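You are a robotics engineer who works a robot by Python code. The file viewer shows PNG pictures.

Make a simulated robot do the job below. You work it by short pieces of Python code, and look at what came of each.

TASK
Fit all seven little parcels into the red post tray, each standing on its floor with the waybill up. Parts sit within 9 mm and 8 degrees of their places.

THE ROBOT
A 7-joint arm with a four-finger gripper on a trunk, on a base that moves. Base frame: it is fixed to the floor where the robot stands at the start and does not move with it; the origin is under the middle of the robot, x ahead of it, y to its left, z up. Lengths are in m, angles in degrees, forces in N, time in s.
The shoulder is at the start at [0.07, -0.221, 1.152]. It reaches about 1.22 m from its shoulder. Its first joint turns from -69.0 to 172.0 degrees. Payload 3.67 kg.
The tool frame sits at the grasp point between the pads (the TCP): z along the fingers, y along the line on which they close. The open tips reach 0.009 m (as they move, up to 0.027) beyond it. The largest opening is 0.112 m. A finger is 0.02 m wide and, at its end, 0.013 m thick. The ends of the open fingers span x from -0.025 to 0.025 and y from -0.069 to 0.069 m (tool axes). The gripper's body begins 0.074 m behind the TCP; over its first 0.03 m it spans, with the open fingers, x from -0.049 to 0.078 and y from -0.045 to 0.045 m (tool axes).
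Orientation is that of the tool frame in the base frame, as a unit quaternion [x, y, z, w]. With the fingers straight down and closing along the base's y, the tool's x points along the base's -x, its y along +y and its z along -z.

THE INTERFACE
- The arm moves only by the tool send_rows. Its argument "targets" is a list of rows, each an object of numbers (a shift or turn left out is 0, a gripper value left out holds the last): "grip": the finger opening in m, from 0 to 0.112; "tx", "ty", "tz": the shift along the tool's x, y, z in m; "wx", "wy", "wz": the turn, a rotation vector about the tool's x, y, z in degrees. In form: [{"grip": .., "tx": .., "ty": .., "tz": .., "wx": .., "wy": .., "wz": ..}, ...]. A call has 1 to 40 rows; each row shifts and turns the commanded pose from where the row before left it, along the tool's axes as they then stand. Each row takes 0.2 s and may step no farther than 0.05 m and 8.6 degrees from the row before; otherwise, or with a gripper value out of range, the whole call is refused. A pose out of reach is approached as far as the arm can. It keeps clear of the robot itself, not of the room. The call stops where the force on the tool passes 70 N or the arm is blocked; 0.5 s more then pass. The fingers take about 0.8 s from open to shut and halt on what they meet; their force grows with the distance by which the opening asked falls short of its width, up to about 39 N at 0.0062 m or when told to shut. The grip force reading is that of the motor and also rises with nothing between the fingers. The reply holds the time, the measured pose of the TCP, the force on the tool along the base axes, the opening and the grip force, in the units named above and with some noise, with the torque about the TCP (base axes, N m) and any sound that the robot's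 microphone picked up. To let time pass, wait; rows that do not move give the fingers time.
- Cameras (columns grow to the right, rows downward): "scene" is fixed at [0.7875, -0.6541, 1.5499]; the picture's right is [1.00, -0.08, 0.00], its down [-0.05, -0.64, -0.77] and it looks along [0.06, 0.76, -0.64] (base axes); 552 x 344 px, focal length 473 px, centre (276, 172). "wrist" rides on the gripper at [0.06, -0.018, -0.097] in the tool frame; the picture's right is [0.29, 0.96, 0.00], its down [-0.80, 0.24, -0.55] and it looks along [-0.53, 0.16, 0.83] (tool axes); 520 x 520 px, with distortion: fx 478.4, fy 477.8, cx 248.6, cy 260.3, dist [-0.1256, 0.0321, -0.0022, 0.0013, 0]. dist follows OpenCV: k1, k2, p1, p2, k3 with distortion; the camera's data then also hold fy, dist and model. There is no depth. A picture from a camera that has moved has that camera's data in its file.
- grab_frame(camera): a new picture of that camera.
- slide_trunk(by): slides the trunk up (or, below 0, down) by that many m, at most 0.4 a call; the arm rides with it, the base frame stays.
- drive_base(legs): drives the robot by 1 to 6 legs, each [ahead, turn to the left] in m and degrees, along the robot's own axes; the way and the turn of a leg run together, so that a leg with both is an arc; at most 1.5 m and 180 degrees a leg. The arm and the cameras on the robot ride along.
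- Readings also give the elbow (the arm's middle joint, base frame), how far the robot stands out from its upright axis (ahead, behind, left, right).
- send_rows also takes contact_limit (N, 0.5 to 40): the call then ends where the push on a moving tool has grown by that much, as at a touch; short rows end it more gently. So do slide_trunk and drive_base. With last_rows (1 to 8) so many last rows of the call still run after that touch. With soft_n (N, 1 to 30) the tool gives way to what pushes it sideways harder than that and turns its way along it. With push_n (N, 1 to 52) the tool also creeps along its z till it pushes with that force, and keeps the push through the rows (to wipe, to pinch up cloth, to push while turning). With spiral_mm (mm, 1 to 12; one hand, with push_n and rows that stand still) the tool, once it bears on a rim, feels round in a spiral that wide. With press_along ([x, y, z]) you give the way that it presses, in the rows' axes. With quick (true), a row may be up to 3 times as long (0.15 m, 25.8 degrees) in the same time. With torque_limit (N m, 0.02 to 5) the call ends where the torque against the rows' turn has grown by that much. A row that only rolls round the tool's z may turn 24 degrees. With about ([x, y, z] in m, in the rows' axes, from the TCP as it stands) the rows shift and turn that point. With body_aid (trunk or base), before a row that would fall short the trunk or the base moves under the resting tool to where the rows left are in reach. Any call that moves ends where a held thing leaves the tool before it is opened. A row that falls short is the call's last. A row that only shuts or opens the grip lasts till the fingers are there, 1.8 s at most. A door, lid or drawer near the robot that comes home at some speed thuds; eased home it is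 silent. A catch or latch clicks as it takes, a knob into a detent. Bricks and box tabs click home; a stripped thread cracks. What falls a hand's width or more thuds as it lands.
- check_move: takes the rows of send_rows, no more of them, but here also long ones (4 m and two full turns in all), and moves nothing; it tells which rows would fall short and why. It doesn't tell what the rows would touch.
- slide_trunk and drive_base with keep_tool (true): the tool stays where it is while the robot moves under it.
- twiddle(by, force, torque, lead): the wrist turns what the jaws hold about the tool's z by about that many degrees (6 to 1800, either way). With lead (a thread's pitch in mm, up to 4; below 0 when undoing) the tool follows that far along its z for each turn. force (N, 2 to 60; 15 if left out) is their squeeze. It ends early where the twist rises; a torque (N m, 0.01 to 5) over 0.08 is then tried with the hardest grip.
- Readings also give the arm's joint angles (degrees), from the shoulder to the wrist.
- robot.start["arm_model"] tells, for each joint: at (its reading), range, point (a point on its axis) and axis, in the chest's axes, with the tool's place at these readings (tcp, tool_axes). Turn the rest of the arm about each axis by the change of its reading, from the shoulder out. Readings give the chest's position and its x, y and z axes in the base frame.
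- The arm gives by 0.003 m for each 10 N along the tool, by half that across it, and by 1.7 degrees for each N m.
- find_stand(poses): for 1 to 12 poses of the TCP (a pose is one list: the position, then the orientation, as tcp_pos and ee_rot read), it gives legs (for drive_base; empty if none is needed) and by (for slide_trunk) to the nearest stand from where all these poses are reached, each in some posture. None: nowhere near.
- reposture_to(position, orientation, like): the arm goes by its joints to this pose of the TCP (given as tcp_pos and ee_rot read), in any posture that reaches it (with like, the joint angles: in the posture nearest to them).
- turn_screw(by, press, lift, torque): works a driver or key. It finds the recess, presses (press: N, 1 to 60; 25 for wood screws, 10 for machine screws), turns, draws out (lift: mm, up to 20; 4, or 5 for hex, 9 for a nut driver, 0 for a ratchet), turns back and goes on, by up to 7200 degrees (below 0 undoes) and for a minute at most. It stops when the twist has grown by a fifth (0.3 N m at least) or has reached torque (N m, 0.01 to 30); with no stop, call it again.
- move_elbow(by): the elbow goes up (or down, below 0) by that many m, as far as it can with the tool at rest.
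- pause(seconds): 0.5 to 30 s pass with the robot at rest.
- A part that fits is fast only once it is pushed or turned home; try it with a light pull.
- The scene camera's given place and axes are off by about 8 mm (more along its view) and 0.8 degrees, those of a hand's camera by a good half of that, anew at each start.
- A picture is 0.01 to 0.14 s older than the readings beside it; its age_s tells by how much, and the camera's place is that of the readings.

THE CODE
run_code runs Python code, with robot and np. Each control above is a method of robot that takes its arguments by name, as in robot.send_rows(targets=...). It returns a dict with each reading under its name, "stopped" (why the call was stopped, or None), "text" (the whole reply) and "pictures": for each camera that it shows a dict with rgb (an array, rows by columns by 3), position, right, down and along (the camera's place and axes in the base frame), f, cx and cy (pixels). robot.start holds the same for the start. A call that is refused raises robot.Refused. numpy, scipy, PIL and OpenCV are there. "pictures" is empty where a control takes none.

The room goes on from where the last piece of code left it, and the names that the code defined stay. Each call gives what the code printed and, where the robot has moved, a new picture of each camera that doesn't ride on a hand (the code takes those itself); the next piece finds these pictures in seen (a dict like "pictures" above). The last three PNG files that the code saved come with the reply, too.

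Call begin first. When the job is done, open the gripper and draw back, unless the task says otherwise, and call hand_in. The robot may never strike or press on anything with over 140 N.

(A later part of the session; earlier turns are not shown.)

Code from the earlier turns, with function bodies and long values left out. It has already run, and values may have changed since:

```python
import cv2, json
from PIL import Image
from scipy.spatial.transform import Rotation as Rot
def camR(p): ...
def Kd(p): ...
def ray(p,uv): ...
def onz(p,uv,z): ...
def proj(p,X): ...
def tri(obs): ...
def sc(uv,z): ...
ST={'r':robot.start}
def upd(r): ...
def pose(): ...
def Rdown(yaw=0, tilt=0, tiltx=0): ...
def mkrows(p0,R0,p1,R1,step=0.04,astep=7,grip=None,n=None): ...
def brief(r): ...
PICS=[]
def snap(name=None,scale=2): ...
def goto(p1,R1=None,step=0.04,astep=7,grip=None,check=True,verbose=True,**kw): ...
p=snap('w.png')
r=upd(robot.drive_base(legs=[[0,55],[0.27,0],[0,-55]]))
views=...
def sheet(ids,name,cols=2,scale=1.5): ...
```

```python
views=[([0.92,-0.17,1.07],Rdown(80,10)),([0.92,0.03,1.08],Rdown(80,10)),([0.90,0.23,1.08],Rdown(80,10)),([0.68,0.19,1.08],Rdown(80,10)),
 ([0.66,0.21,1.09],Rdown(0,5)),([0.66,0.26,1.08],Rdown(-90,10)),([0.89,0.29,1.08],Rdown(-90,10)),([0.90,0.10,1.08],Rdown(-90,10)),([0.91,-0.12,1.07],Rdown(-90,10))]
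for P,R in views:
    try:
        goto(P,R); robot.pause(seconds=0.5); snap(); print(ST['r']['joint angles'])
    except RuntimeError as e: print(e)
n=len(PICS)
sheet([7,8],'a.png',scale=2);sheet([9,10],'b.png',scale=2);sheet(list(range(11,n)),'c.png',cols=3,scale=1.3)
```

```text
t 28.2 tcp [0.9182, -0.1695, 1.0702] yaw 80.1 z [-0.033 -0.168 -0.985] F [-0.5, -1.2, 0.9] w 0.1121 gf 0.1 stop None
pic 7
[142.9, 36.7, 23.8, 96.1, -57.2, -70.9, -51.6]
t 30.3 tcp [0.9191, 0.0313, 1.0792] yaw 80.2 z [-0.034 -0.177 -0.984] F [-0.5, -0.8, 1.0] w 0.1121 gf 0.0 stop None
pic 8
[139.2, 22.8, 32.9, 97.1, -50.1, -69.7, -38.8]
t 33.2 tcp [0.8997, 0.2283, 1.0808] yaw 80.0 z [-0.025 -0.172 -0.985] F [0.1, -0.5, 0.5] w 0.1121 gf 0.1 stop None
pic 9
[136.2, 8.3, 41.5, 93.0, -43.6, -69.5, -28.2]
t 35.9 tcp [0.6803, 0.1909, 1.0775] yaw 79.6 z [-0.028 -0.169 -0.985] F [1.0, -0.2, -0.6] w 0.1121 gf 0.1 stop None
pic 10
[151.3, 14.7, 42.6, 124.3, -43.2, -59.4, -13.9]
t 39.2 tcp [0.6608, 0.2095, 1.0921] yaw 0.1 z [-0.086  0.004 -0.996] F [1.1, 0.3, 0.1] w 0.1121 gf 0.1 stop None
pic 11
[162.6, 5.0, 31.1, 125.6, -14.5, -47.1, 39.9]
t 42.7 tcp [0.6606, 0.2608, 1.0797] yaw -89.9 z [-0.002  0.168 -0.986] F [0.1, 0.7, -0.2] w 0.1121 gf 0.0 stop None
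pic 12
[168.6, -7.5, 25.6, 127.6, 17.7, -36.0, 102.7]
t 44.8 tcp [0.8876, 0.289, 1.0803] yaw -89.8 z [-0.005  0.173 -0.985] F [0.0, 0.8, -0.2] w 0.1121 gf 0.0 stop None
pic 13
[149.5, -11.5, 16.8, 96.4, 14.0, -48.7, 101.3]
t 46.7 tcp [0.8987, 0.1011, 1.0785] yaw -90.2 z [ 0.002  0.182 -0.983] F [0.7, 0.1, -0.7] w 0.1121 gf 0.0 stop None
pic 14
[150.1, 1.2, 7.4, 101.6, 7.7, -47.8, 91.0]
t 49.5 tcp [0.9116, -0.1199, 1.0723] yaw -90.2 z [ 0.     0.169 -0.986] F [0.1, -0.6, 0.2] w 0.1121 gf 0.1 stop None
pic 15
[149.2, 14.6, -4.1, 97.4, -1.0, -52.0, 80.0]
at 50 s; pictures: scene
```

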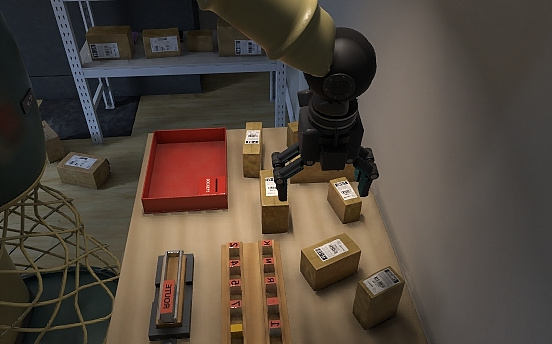

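View /workdir/runs/start0/a.png

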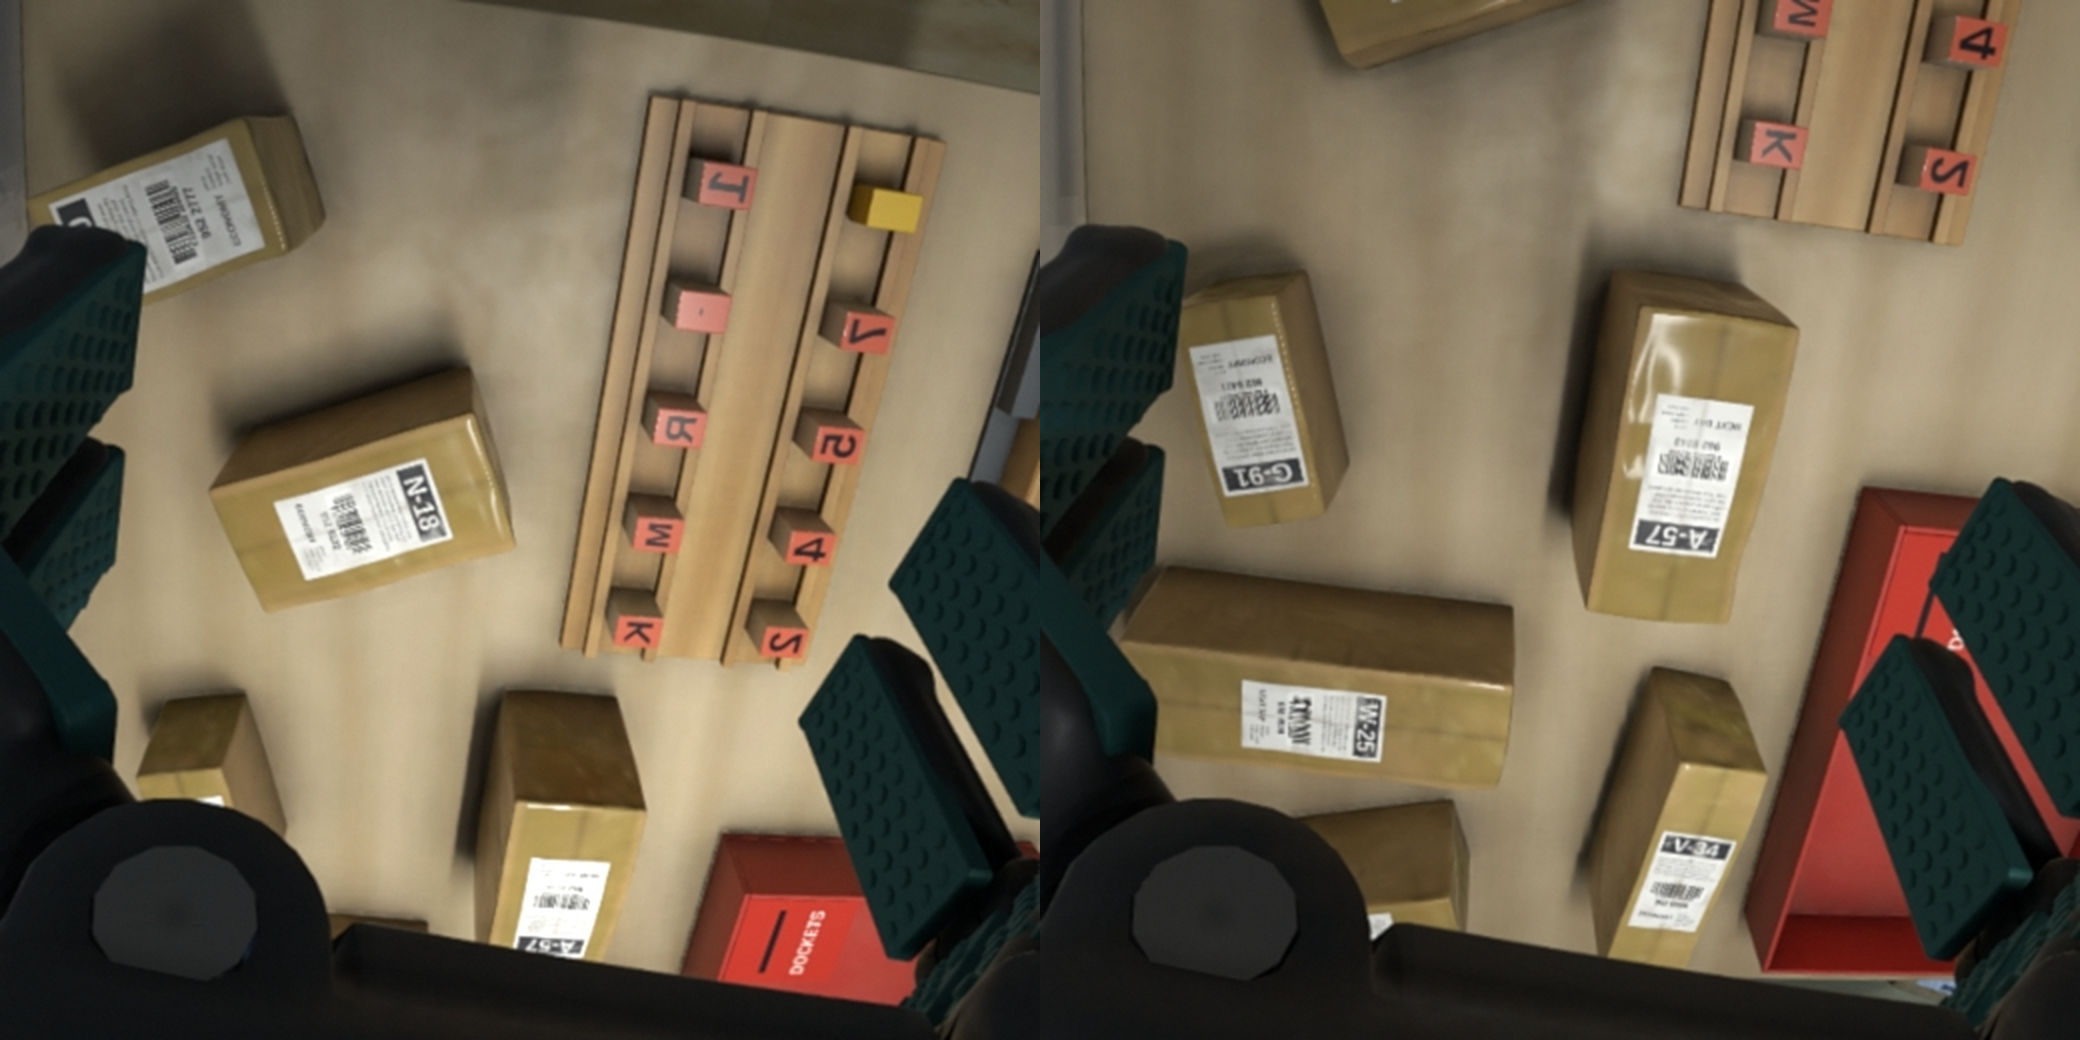

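View /workdir/runs/start0/b.png

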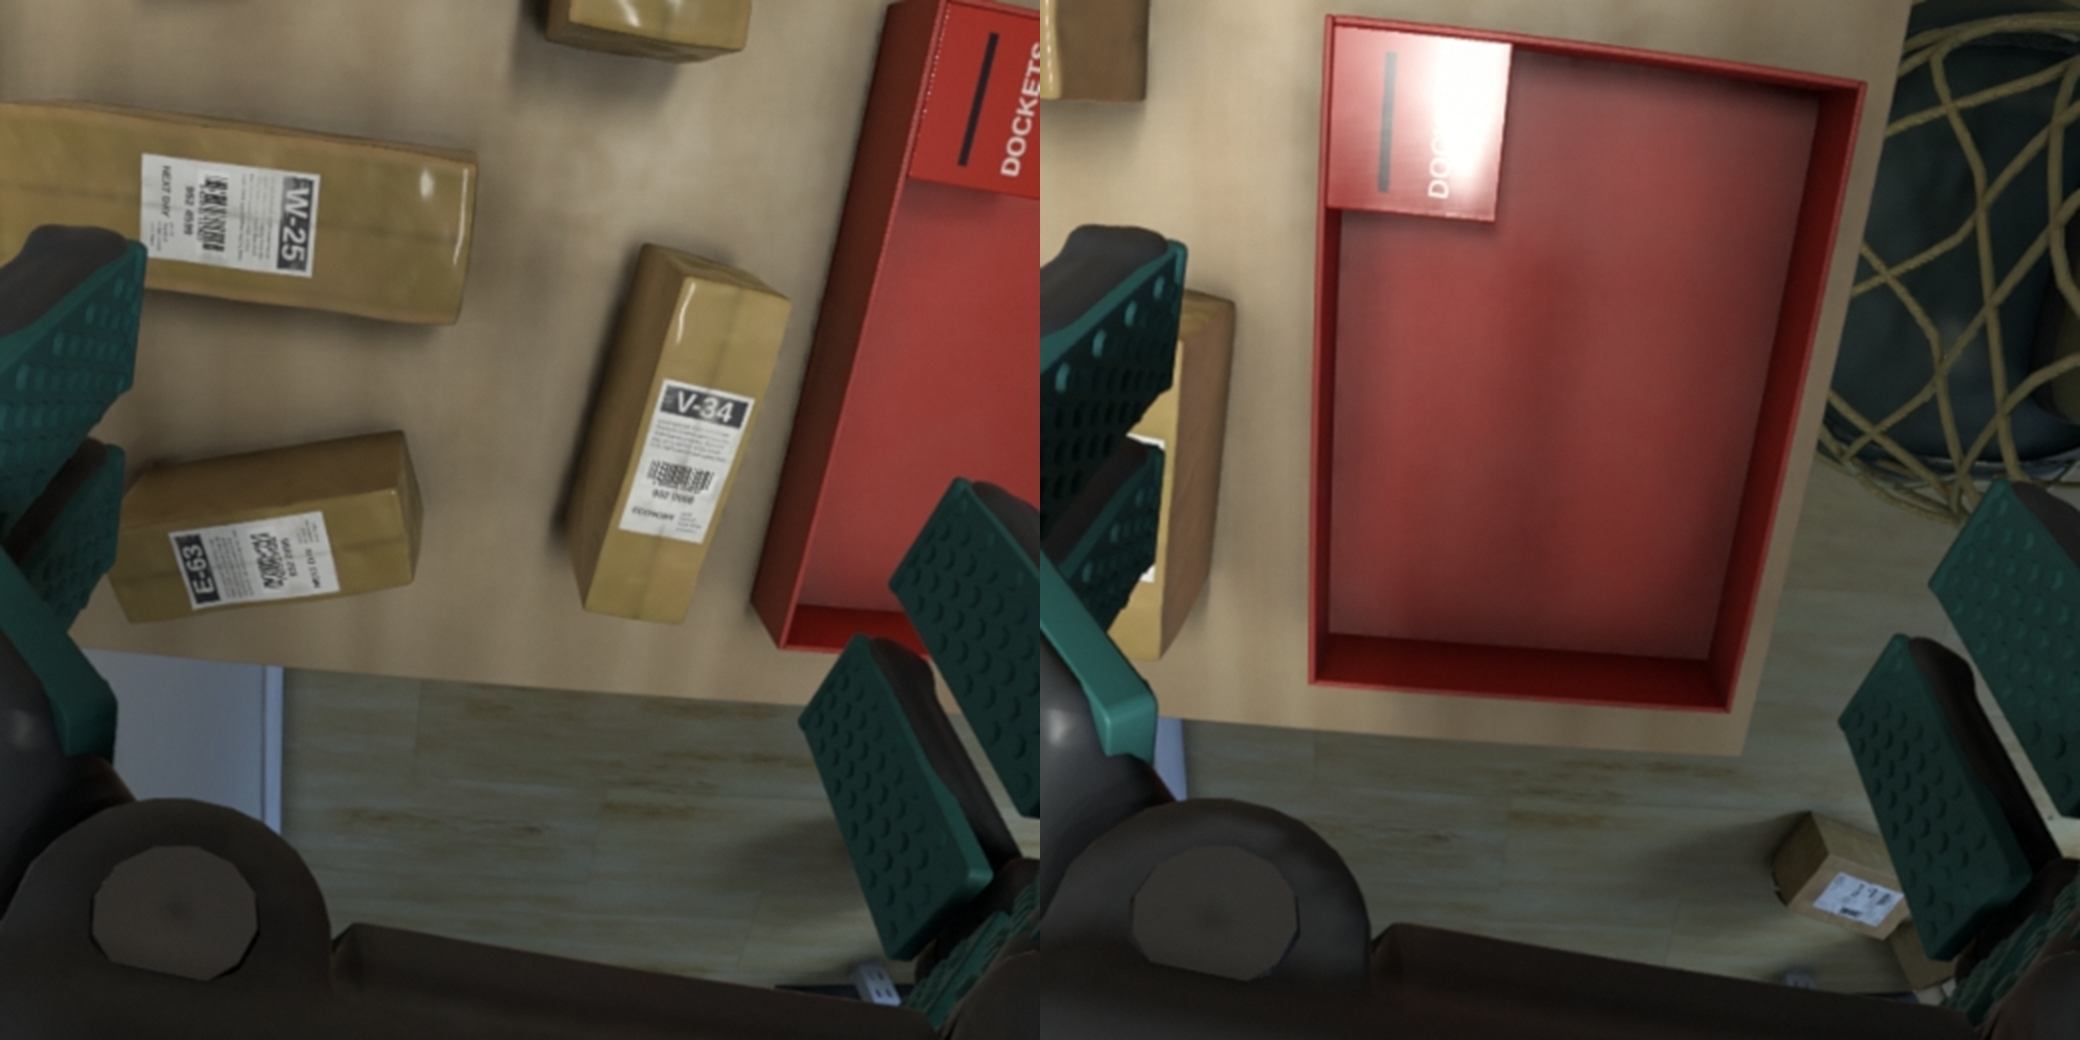

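View /workdir/runs/start0/c.png

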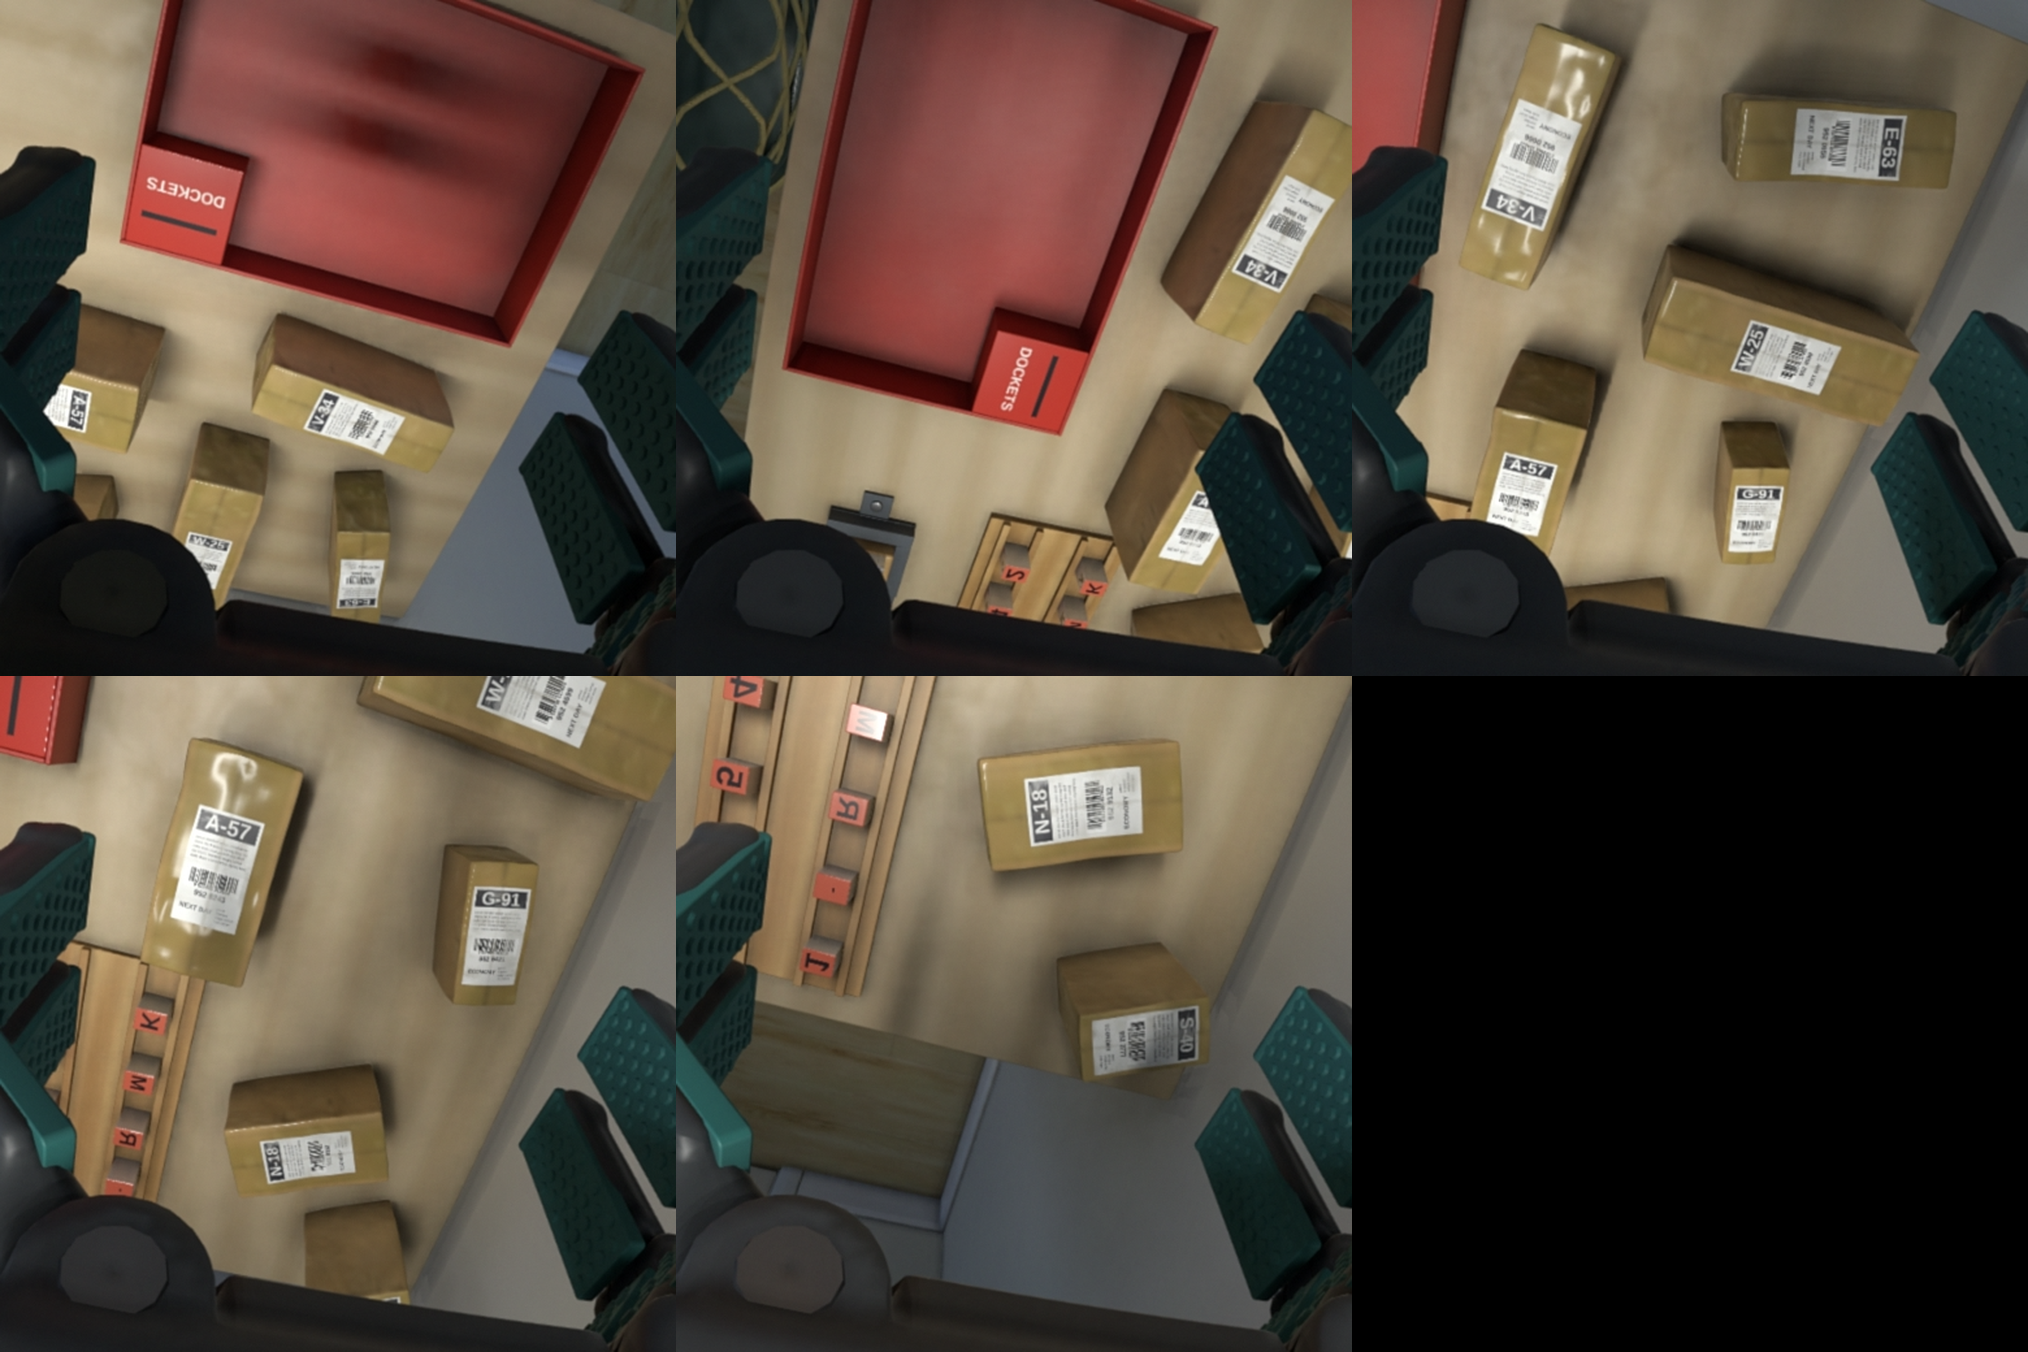

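```python
from scipy.optimize import least_squares
CL=[]
def add(i,sc_,off,**kw):
    for k,pts in kw.items():
        for u in pts: CL.append((i,k,(np.array(u,float)-off+0.5)/sc_-0.5))
o0=np.array([0,0]);o1=np.array([1040,0])
add(2,2,o0,Tt=[(226,99),(912,312),(755,746),(120,602)],Tf=[(247,127),(856,311),(722,700)],Kt=[(318,487),(284,634),(159,447)],At=[(371,795),(677,887),(338,876)],Ab=[(377,712),(636,792)])
add(3,2,o1,Tt=[(1227,174),(1886,368)],Tf=[(1844,343)],Kt=[(1438,45),(1397,211)],At=[(1487,372),(1805,499),(1762,593),(1449,468)],Ab=[(1484,345)],Bt=[(1249,420),(1222,559)],Bb=[(1291,378)],Ct=[(1334,626),(1468,657)],Cb=[(1351,562),(1469,592)],Dt=[(1601,729),(1695,729),(1674,944),(1592,948)],Db=[(1582,656),(1666,651)])
add(4,2,o0,At=[(496,5),(854,178),(802,290),(446,126)],Bt=[(222,48),(189,226)],Bb=[(269,64)],Ct=[(316,321),(464,366),(350,724),(222,692)],Cb=[(335,285),(465,326)],Dt=[(609,455),(719,458),(686,714),(593,720)],Db=[(588,404),(681,400)])
add(5,2,o1,Bt=[(1472,240),(1791,340),(1737,483),(1427,389)],Bb=[(1474,211)],Et=[(1390,666),(1591,670),(1587,744),(1391,741)],Eb=[(1400,601),(1582,601)],Ct=[(1811,551),(1921,580),(1768,870),(1663,850)],Cb=[(1767,487),(1641,765)],At=[(2012,304),(1960,401)],Ab=[(1929,272),(1881,354)],Fb=[(1241,522)],Ft=[(1202,583)])
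add(6,2,o0,Ft=[(569,438),(721,423),(718,656),(587,675)],Fb=[(550,391),(680,377)],Gt=[(263,604),(376,595),(409,753),(306,765)],Gb=[(300,500),(389,492)])
add(7,2,o0,Ft=[(210,490),(474,412),(516,545),(267,612)],Fb=[(470,367)],Gt=[(244,117),(286,254)],Gb=[(291,115),(326,218)],Bt=[(515,803),(646,809)],Bb=[(505,690),(614,696)],Et=[(137,774),(222,768)],Eb=[(167,698),(245,693)])
add(8,2,o1,Bt=[(1642,306),(1799,327),(1730,623),(1587,609)],Bb=[(1614,270)],Et=[(1275,287),(1324,515),(1229,527)],Eb=[(1306,271),(1349,462)],Ct=[(1512,685),(1499,787)],Cb=[(1513,605),(1165,566)],At=[(1680,763),(1767,772)],Ab=[(1655,667),(1728,680)])
add(9,2,o0,At=[(684,276),(791,298),(684,624),(584,609)],Ab=[(644,243)],Ct=[(477,163),(457,325)],Dt=[(398,488),(414,583),(131,623)],Db=[(403,430)])
add(10,2,o1,Tt=[(1326,15),(1866,83),(1731,713),(1309,685)],Tf=[(1817,97),(1709,659),(1329,633)],Kt=[(1511,43),(1495,221),(1327,207)])
add(11,1.3,o0,Tt=[(645,69),(511,347),(120,241)],At=[(265,362),(454,428),(429,472),(251,411)])
add(12,1.3,np.array([676,0]),Tt=[(1218,27),(1060,435),(783,368)])
add(13,1.3,np.array([1352,0]),At=[(1537,23),(1616,55),(1527,291),(1459,266)],Dt=[(1743,95),(1957,111),(1948,189),(1736,181)],Ct=[(1674,277),(1918,353),(1885,425),(1644,357)],Et=[(1729,468),(1790,468),(1773,563),(1721,563)],Bt=[(1497,408),(1589,427)])
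add(14,1.3,np.array([0,676]),Bt=[(190,738),(303,772),(243,987),(141,962)],Et=[(467,861),(538,863),(516,1003),(453,1004)],Ft=[(225,1127),(382,1107),(389,1177),(236,1196)])
add(15,1.3,np.array([676,676]),Ft=[(977,758),(1179,740),(1183,850),(993,871)],Gt=[(1079,1016),(1208,996),(1209,1064),(1084,1082)])
names='ABCDEFG'
init=dict(A=[0.805,0.265,85,0.125,0.037,0.065],B=[0.845,0.07,88,0.11,0.055,0.07],C=[0.97,0.19,0,0.16,0.05,0.065],D=[0.965,0.31,20,0.115,0.037,0.065],E=[0.995,0.075,107,0.08,0.037,0.055],F=[0.938,-0.09,22,0.095,0.05,0.06],G=[1.003,-0.2,28,0.07,0.037,0.085])
SG=np.array([[1,1],[1,-1],[-1,-1],[-1,1]])
def rect(cx,cy,yaw,L,W,z):
    c,s=np.cos(np.radians(yaw)),np.sin(np.radians(yaw))
    q=SG*[L/2,W/2]
    return np.c_[cx+q[:,0]*c-q[:,1]*s,cy+q[:,0]*s+q[:,1]*c,np.full(4,z)]
def corr(p,he,dp=None):
    R=camR(p);q=dict(p)
    q['position']=np.array(p['position'])+R@he[:3]
    R2=R@Rot.from_rotvec(he[3:6]).as_matrix()
    if dp is not None:
        q['position']=q['position']+dp[:3];R2=Rot.from_rotvec(dp[3:]).as_matrix()@R2
    q['right'],q['down'],q['along']=R2.T
    return q
ids=sorted(set(c[0] for c in CL))
def unpack(x):
    d={'he':x[:6],'zt':x[6],'T':x[7:19]}
    for k,n in enumerate(names): d[n]=x[19+6*k:25+6*k]
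    d['dp']={i:x[61+6*k:67+6*k] for k,i in enumerate(ids)}
    return d
def model(d):
    M={};zt=d['zt']
    for n in names:
        b=d[n];M[n+'t']=rect(*b[:5],zt+b[5]);M[n+'b']=rect(*b[:5],zt)
    cx,cy,yaw,LX,LY,H,wall,fl,kx,ky,kh,_=d['T']
    M['Tt']=rect(cx,cy,yaw,LX+2*wall,LY+2*wall,zt+H);M['Tf']=rect(cx,cy,yaw,LX,LY,zt+fl)
    c,s=np.cos(np.radians(yaw)),np.sin(np.radians(yaw));ox,oy=LX/2-kx/2,-LY/2+ky/2
    M['Kt']=rect(cx+ox*c-oy*s,cy+ox*s+oy*c,yaw,kx,ky,zt+kh)
    return M
x0=np.r_[np.zeros(6),0.82,[0.65,0.23,0,0.18,0.245,0.045,0.003,0.003,0.06,0.06,0.045,0],np.concatenate([init[n] for n in names]),np.zeros(6*len(ids))]
def assign(x):
    d=unpack(x);M=model(d);out=[]
    for i,k,u in CL:
        out.append(np.argmin(np.linalg.norm(proj(corr(PICS[i],d['he'],d['dp'][i]),M[k])-u,axis=1)))
    return out
def res(x,A):
    d=unpack(x);M=model(d);C={i:corr(PICS[i],d['he'],d['dp'][i]) for i in ids};r=[]
    for i in ids:
        sel=[j for j,c in enumerate(CL) if c[0]==i]
        X=np.array([M[CL[j][1]][A[j]] for j in sel]);U=np.array([CL[j][2] for j in sel])
        r.append((proj(C[i],X)-U).ravel())
    r.append(d['he']/np.r_[[0.004]*3,[0.008]*3]*0.7)
    for i in ids:r.append(d['dp'][i]/np.r_[[0.0006]*3,[0.002]*3]*0.7)
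    r.append([d['T'][11],(d['T'][7]-0.003)/0.002,(d['T'][6]-0.003)/0.002])
    return np.concatenate(r)
x=x0
for it in range(3):
    A=assign(x);s=least_squares(res,x,args=(A,),loss='soft_l1',x_scale='jac',max_nfev=30);x=s.x
D=unpack(x);rr=res(x,A)[:2*len(CL)].reshape(-1,2)
np.set_printoptions(suppress=True,precision=4,linewidth=160)
print('rms',rr.std(),np.abs(rr).max());print('he',D['he'],'zt',D['zt']);print('T',D['T'])
for n in names:print(n,D[n])
print([ (CL[j][0],CL[j][1],np.round(rr[j],1)) for j in range(len(CL)) if np.abs(rr[j]).max()>2])
print(np.array([D['dp'][i] for i in ids]))
```

```text
rms 0.9290993428408642 5.253818495832832
he [-0.004  -0.0096 -0.0047  0.0077 -0.0016 -0.0041] zt 0.7921045110401482
T [ 0.6611  0.2415  0.071   0.1799  0.2554  0.0444  0.0028  0.0042  0.0593  0.0594  0.0438 -0.    ]
A [ 0.8209  0.2815 83.7816  0.1296  0.039   0.073 ]
B [ 0.8559  0.0866 89.1653  0.1138  0.054   0.0815]
C [ 0.9867  0.2132 -1.4787  0.1598  0.0538  0.0646]
D [ 0.9743  0.3374 15.1669  0.1149  0.04    0.0689]
E [  1.0136   0.0882 104.3242   0.0844   0.0387   0.0577]
F [ 0.9508 -0.0806 22.8221  0.1004  0.055   0.0606]
G [ 1.0166 -0.1832 23.8531  0.0693  0.04    0.0935]
[(3, 'At', array([-0.7,  2.5])), (4, 'Dt', array([2.3, 0.1])), (5, 'Bt', array([-0. ,  2.6])), (5, 'Ct', array([2.6, 1.2])), (7, 'Gt', array([ 2.5, -0.7])), (8, 'Et', array([0.5, 2.9])), (10, 'Tf', array([ 1.4, -2.7])), (11, 'At', array([5.3, 1.2])), (13, 'Dt', array([-0.6,  4. ])), (13, 'Ct', array([ 2.4, -0.5])), (13, 'Ct', array([-0.2,  2.1])), (13, 'Et', array([ 2.2, -0.1])), (13, 'Bt', array([-2.1,  2. ])), (14, 'Et', array([ 2.1, -0.6])), (14, 'Ft', array([ 3. , -0.5])), (15, 'Ft', array([1.7, 2.1]))]
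[[-0.0002 -0.0002 -0.0001 -0.0007  0.0004 -0.    ]
 [ 0.0011  0.     -0.     -0.0007 -0.0017 -0.0017]
 [-0.0006  0.0001  0.0001 -0.0004  0.0005  0.0013]
 [ 0.0002  0.     -0.0001 -0.0003  0.0006  0.0011]
 [-0.0007 -0.0005  0.0002 -0.0001  0.0018  0.0007]
 [ 0.0002  0.0002  0.0001  0.0026 -0.0009 -0.0004]
 [ 0.0001  0.0005 -0.0002  0.0017  0.      0.0008]
 [ 0.0002 -0.0002  0.0001 -0.0006 -0.001  -0.0022]
 [-0.0005 -0.0003 -0.0001 -0.0029  0.0027 -0.0005]
 [ 0.0001  0.0003 -0.0001  0.0002  0.0004  0.0003]
 [ 0.0002 -0.0001  0.0004 -0.0012 -0.0007  0.001 ]
 [ 0.0001  0.0001  0.0004 -0.0003 -0.0009  0.0016]
 [-0.0001 -0.     -0.0002 -0.0003 -0.0003 -0.0015]
 [-0.      0.0001 -0.0006  0.0008  0.0006 -0.0005]]
at 50 s; pictures: none, as the robot has not moved
```

```python
cells=dict(A=(9,3),B=(8,4),C=(11,4),D=(8,3),E=(6,3),F=(7,4),G=(5,3))
def solve():
    g=np.full((12,17),'.');g[8:,:4]='#';sols=[]
    def rec(left,pl):
        e=np.argwhere(g=='.')
        if len(e)==0: sols.append((g.copy(),dict(pl)));return
        i,j=e[0]
        for n in left:
            for a,b in (cells[n],cells[n][::-1]):
                if i+a<=12 and j+b<=17 and (g[i:i+a,j:j+b]=='.').all():
                    g[i:i+a,j:j+b]=n;pl[n]=(int(i),int(j),a,b);rec([m for m in left if m!=n],pl);del pl[n];g[i:i+a,j:j+b]='.'
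    rec(list(cells),{});return sols
sols=solve();print(len(sols))
for g,pl in sols:
    print(pl);print('\n'.join(''.join(r) for r in g.T[::-1]));print()
```

```text
1
{'D': (0, 0, 8, 3), 'C': (0, 3, 4, 11), 'A': (0, 14, 9, 3), 'B': (4, 3, 4, 8), 'G': (4, 11, 5, 3), 'F': (8, 4, 4, 7), 'E': (9, 11, 3, 6)}
AAAAAAAAAEEE
AAAAAAAAAEEE
AAAAAAAAAEEE
CCCCGGGGGEEE
CCCCGGGGGEEE
CCCCGGGGGEEE
CCCCBBBBFFFF
CCCCBBBBFFFF
CCCCBBBBFFFF
CCCCBBBBFFFF
CCCCBBBBFFFF
CCCCBBBBFFFF
CCCCBBBBFFFF
CCCCBBBB####
DDDDDDDD####
DDDDDDDD####
DDDDDDDD####
at 50 s; pictures: none, as the robot has not moved
```

```python
HE=D['he'].copy()
def cp(i): return corr(PICS[i],HE)
h=lambda u,s=2:(np.array(u,float)+.5)/s-.5
print('table back edge',onz(cp(4),h([(75,630),(712,768)]),D['zt']),onz(cp(6),h([(165,667),(800,803)]),D['zt']))
print('skirting at floor',onz(cp(4),h([(860,459),(940,484)]),0.0),onz(cp(6),h([(150,265),(228,282)]),0.0))
print('stamp end',onz(cp(12),h([(863-676,490),(895-676,495),(828-676,505),(915-676,520),(990-676,513)],1.3),D['zt']+0.005))
goto([0.68,0.055,1.05],Rdown(-90))
goto([0.68,0.055,0.87],Rdown(-90))
robot.pause(seconds=0.5);snap('w.png')
```

```text
table back edge [[1.0968 0.1038 0.7921]
 [1.0947 0.4304 0.7921]] [[ 1.0946 -0.2601  0.7921]
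 [ 1.0936  0.0722  0.7921]]
skirting at floor [[1.0894 0.8706 0.    ]
 [1.0911 1.0011 0.    ]] [[ 1.0936 -0.4995  0.    ]
 [ 1.0888 -0.4032  0.    ]]
stamp end [[ 0.6354  0.0011  0.7971]
 [ 0.6603  0.0031  0.7971]
 [ 0.6117 -0.021   0.7971]
 [ 0.6809 -0.0172  0.7971]
 [ 0.7365  0.0052  0.7971]]
t 52.1 tcp [0.6793, 0.0538, 1.0474] yaw -90.0 z [ 0.004 -0.004 -1.   ] F [0.5, -0.5, -0.5] w 0.1121 gf 0.1 stop None
t 53.6 tcp [0.679, 0.0549, 0.8693] yaw -89.8 z [-0.001 -0.001 -1.   ] F [-0.8, 0.2, -0.1] w 0.1121 gf 0.0 stop None
pic 16
at 54 s; pictures: scene, w.png
```

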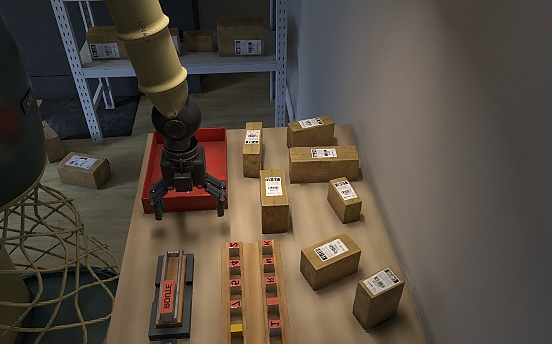

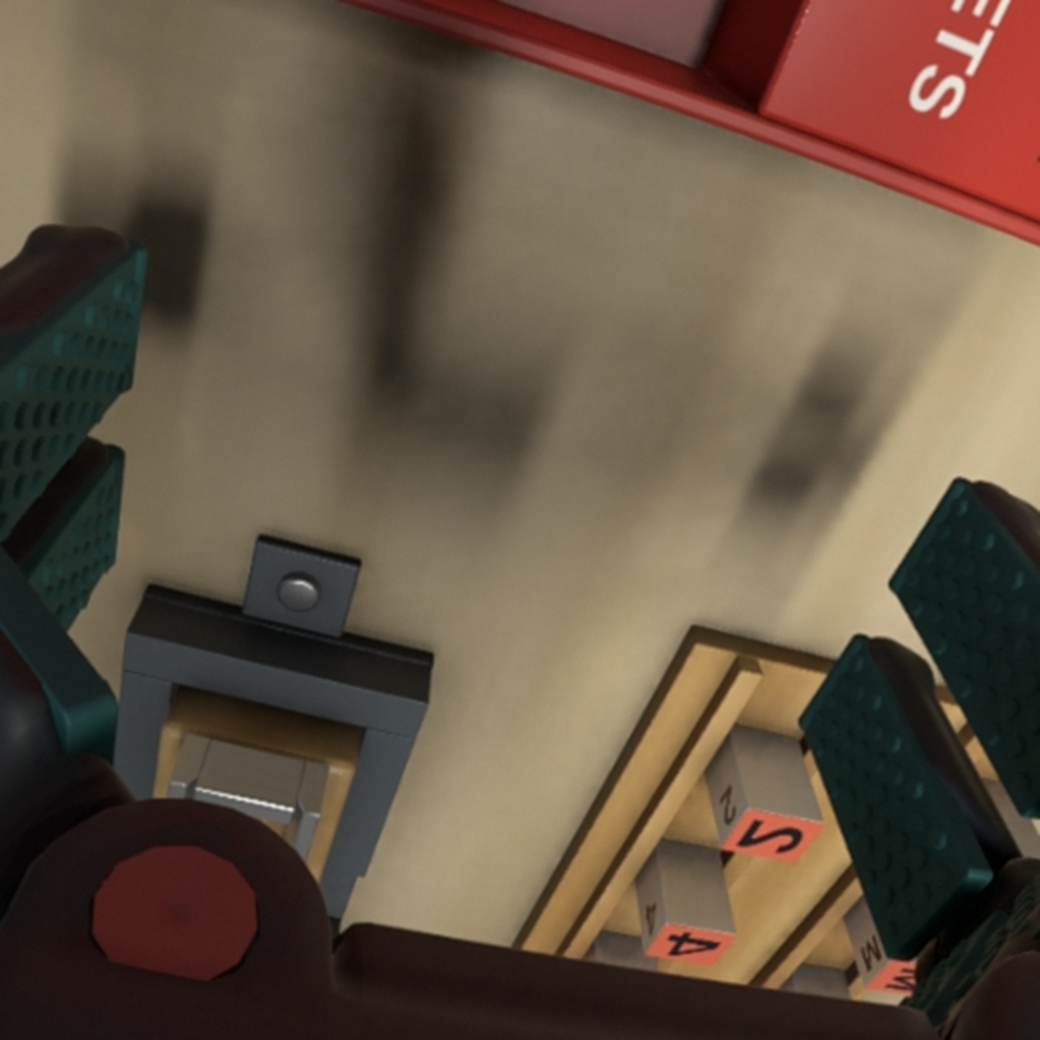

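```python
def grip(w,n=1):
    r=upd(robot.send_rows(targets=[{'grip':float(w)}]+[{}]*n));return r
def still(s=0.6):
    return upd(robot.pause(seconds=s))
def touch(zmin,lim=3,step=0.002):
    p,R=pose()
    r=goto([p[0],p[1],zmin],R,step=step,contact_limit=lim,check=False,verbose=False)
    r=still(0.6);print('  touch',r['tcp_pos'],r['contact_force'],r['gripper_width'])
    return r
r=still();print(r['contact_force'])
goto([0.68,0.055,0.82],Rdown(-90),step=0.01,contact_limit=3)
r=touch(0.785)
for w in (0.07,0.054,0.039):
    goto([0.68,0.055,0.835],Rdown(-90),step=0.02)
    grip(w,2)
    r=touch(0.795)
goto([0.68,0.055,0.87],Rdown(-90),step=0.02)
```

```text
[0.5, 1.1, -0.2]
t 57.1 tcp [0.6816, 0.055, 0.8213] yaw -90.1 z [-0.003  0.003 -1.   ] F [0.8, -0.6, 0.1] w 0.1121 gf 0.0 stop None
t 59.4 tcp [0.6798, 0.0552, 0.8099] yaw -90.0 z [-0.003  0.003 -1.   ] F [-0.1, 0.0, 0.4] w 0.1121 gf 0.2 stop stopped in row 9: the force on the tool changed by as much as was asked; the commanded pose now lies on the row's line, as far along as the tool got
  touch [0.6795, 0.0563, 0.8089] [-0.6, 1.4, 1.2] 0.1121
t 60.7 tcp [0.6808, 0.0544, 0.8343] yaw -89.8 z [ 0.006  0.003 -1.   ] F [-0.1, 0.1, -0.3] w 0.1121 gf 0.0 stop None
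t 64.0 tcp [0.68, 0.0536, 0.8235] yaw -90.0 z [ 0.006  0.003 -1.   ] F [1.3, 0.6, 1.0] w 0.0696 gf 0.0 stop stopped in row 8: the force on the tool changed by as much as was asked; the commanded pose now lies on the row's line, as far along as the tool got
  touch [0.68, 0.0536, 0.8235] [0.0, -0.3, 1.5] 0.0696
t 65.3 tcp [0.6792, 0.0546, 0.8364] yaw -90.0 z [-0.004  0.001 -1.   ] F [1.1, -0.2, 0.3] w 0.0696 gf 0.1 stop None
t 68.1 tcp [0.6809, 0.0548, 0.8273] yaw -90.0 z [-0.004  0.001 -1.   ] F [-0.5, -0.1, 1.1] w 0.0538 gf 0.1 stop stopped in row 7: the force on the tool changed by as much as was asked; the commanded pose now lies on the row's line, as far along as the tool got
  touch [0.6809, 0.0548, 0.8273] [0.0, -0.2, 0.7] 0.0538
t 69.2 tcp [0.6776, 0.056, 0.8339] yaw -89.8 z [ 0.007  0.001 -1.   ] F [-1.0, 0.3, 0.9] w 0.0538 gf 0.0 stop None
t 71.7 tcp [0.6803, 0.0556, 0.8268] yaw -89.9 z [ 0.004 -0.007 -1.   ] F [-0.3, 0.0, 0.5] w 0.0389 gf 0.2 stop stopped in row 5: the force on the tool changed by as much as was asked; the commanded pose now lies on the row's line, as far along as the tool got
  touch [0.6803, 0.0556, 0.8268] [-0.6, 1.1, 1.3] 0.0389
t 73.4 tcp [0.6806, 0.055, 0.871] yaw -90.0 z [-0.003  0.003 -1.   ] F [-0.2, -0.4, -0.3] w 0.0389 gf 0.1 stop None
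at 73 s; pictures: scene
```

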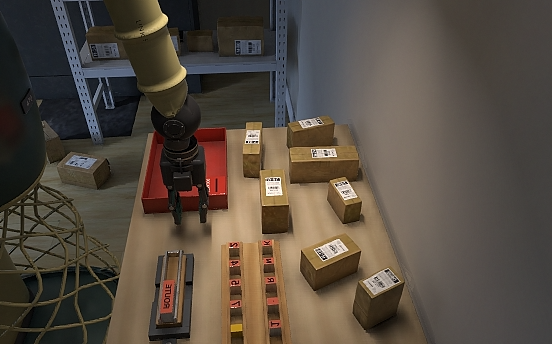

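```python
def res2(x,A): return np.r_[res(x,A),(x[6]-0.800)/0.0002]
s=least_squares(res2,x,args=(A,),loss='soft_l1',x_scale='jac',max_nfev=60);x=s.x
D=unpack(x);rr=res(x,A)[:2*len(CL)].reshape(-1,2)
print('rms',rr.std(),np.abs(rr).max());print('he',D['he'],'zt',D['zt']);print('T',D['T'])
for n in names:print(n,D[n])
L=[];Cc=[]
for k in range(8):
    r=still(0.5);L.append(r['tcp_pos']+r['ee_rot'])
    p=robot.grab_frame(camera='wrist')['pictures']['wrist'];Cc.append(np.r_[p['position'],p['along'],p['right']])
print(np.array(L));print(np.array(Cc))
```

```text
rms 0.9302245211194012 5.247658080138962
he [-0.0036 -0.0066 -0.0116  0.0074 -0.0017 -0.004 ] zt 0.7999929877239566
T [0.6613 0.2415 0.0693 0.1798 0.2552 0.0442 0.0029 0.0041 0.0593 0.0593 0.0438 0.    ]
A [ 0.821   0.2814 83.7758  0.1295  0.0389  0.0729]
B [ 0.8559  0.0867 89.154   0.1137  0.054   0.0813]
C [ 0.9867  0.2131 -1.4842  0.1597  0.0537  0.0646]
D [ 0.9743  0.3373 15.1657  0.1148  0.04    0.0688]
E [  1.0135   0.0882 104.3184   0.0844   0.0387   0.0577]
F [ 0.9508 -0.0805 22.8201  0.1004  0.055   0.0605]
G [ 1.0166 -0.1831 23.8449  0.0693  0.0399  0.0933]
[[ 0.6807  0.0549  0.8708  0.707   0.707   0.     -0.002 ]
 [ 0.6806  0.055   0.8709  0.707   0.707   0.     -0.002 ]
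 [ 0.6806  0.055   0.8709  0.707   0.707   0.     -0.002 ]
 [ 0.6806  0.055   0.8709  0.707   0.707   0.     -0.002 ]
 [ 0.6806  0.055   0.8709  0.707   0.707   0.     -0.002 ]
 [ 0.6806  0.055   0.8709  0.707   0.707   0.     -0.002 ]
 [ 0.6806  0.055   0.8708  0.707   0.707   0.     -0.002 ]
 [ 0.6806  0.055   0.8709  0.707   0.707   0.     -0.002 ]]
[[ 0.6627  0.113   0.9681  0.1566 -0.5283 -0.8346  0.9578  0.2873 -0.0021]
 [ 0.6625  0.1131  0.9682  0.1569 -0.5283 -0.8345  0.9578  0.2874 -0.0018]
 [ 0.6625  0.1131  0.9682  0.1569 -0.5282 -0.8345  0.9578  0.2874 -0.0018]
 [ 0.6625  0.1131  0.9682  0.1569 -0.5283 -0.8345  0.9578  0.2874 -0.0018]
 [ 0.6625  0.1131  0.9682  0.1569 -0.5283 -0.8345  0.9578  0.2874 -0.0019]
 [ 0.6625  0.1131  0.9682  0.1569 -0.5283 -0.8345  0.9578  0.2874 -0.0018]
 [ 0.6625  0.1131  0.9682  0.1569 -0.5283 -0.8345  0.9578  0.2874 -0.0019]
 [ 0.6625  0.1131  0.9682  0.1569 -0.5282 -0.8345  0.9578  0.2874 -0.0019]]
at 77 s; pictures: scene
```

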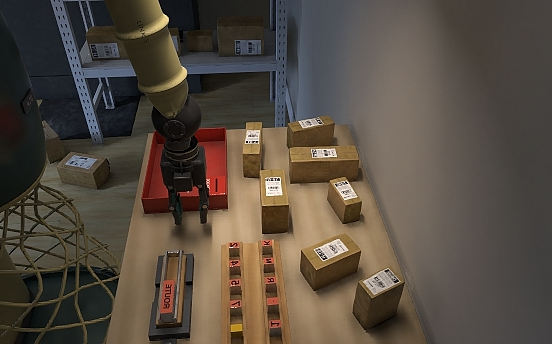

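```python
HE=D['he'].copy()
def draw(p,segs,name=None,scale=2,crop=None,pts=None):
    im=np.array(Image.fromarray(p['rgb']).resize((p['rgb'].shape[1]*scale,p['rgb'].shape[0]*scale),Image.LANCZOS))
    for a,b,col in segs:
        X=np.linspace(a,b,12)
        c=(X-p['position'])@camR(p)
        ok=(c[:,2]>0.02)&(np.hypot(c[:,0],c[:,1])<1.1*c[:,2])
        if ok.sum()<2: continue
        u=(proj(p,X[ok])+.5)*scale-.5
        cv2.polylines(im,[np.round(u*16).astype(np.int32)],False,col,1,cv2.LINE_AA,4)
    if crop: im=im[crop[1]*scale:crop[3]*scale,crop[0]*scale:crop[2]*scale]
    if name: Image.fromarray(im).save(name)
    return im
def loop(P,col): return [(P[i],P[(i+1)%len(P)],col) for i in range(len(P))]
def fingersegs(p,w,zt,col):
    R=Rot.from_quat(p['q']);S=[]
    for sy in(-1,1):
        for xa,xb in((-0.025,-0.005),(0.005,0.025)):
            P=np.array([[xa,sy*w/2,zt],[xb,sy*w/2,zt],[xb,sy*w/2,zt-0.03],[xa,sy*w/2,zt-0.03]])
            S+=loop(p['tcp']+R.apply(P),col)
    return S
p=snap()
draw(corr(p,HE),fingersegs(p,0.039,0.027,(255,255,0)),'a.png')
draw(p,fingersegs(p,0.039,0.027,(255,0,255)),'b.png')
for row in [{},{},{'tx':0.002},{'tx':0.002},{},{'tx':-0.002},{'tx':-0.002},{'tz':-0.01},{'tz':-0.01},{'tz':0.01},{'tz':0.01},{'ty':0.001},{'ty':-0.001}]:
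    r=upd(robot.send_rows(targets=[row]));a=r['tcp_pos'];r=still(0.5);print(row,a,r['tcp_pos'],r['ee_rot'])
```

```text
pic 17
{} [0.6806, 0.055, 0.8709] [0.6806, 0.055, 0.8709] [0.707, 0.707, 0.0, -0.002]
{} [0.6806, 0.055, 0.8708] [0.6806, 0.055, 0.8709] [0.707, 0.707, 0.0, -0.002]
{'tx': 0.002} [0.6791, 0.0574, 0.8706] [0.6792, 0.0572, 0.8707] [0.707, 0.707, 0.0, -0.002]
{'tx': 0.002} [0.6792, 0.0589, 0.8706] [0.6791, 0.0588, 0.8706] [0.707, 0.707, 0.0, -0.002]
{} [0.6791, 0.0587, 0.8706] [0.6791, 0.0587, 0.8706] [0.707, 0.707, 0.0, -0.002]
{'tx': -0.002} [0.6794, 0.057, 0.8709] [0.6794, 0.057, 0.8709] [0.707, 0.707, 0.0, -0.002]
{'tx': -0.002} [0.6785, 0.0536, 0.8693] [0.6785, 0.0537, 0.8693] [0.707, 0.707, 0.0, -0.002]
{'tz': -0.01} [0.6779, 0.0554, 0.881] [0.6779, 0.0553, 0.881] [0.707, 0.707, 0.0, -0.002]
{'tz': -0.01} [0.6782, 0.0555, 0.8911] [0.6784, 0.0555, 0.8907] [0.707, 0.707, 0.0, -0.002]
{'tz': 0.01} [0.6795, 0.0568, 0.8815] [0.6793, 0.0568, 0.8817] [0.707, 0.707, 0.0, -0.002]
{'tz': 0.01} [0.6793, 0.0558, 0.8711] [0.6784, 0.0546, 0.8724] [0.707, 0.707, 0.0, -0.002]
{'ty': 0.001} [0.6796, 0.0545, 0.8713] [0.6795, 0.0545, 0.8713] [0.707, 0.707, 0.0, -0.002]
{'ty': -0.001} [0.679, 0.055, 0.8727] [0.6791, 0.055, 0.8728] [0.707, 0.707, 0.0, -0.002]
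at 91 s; pictures: scene, a.png, b.png
```

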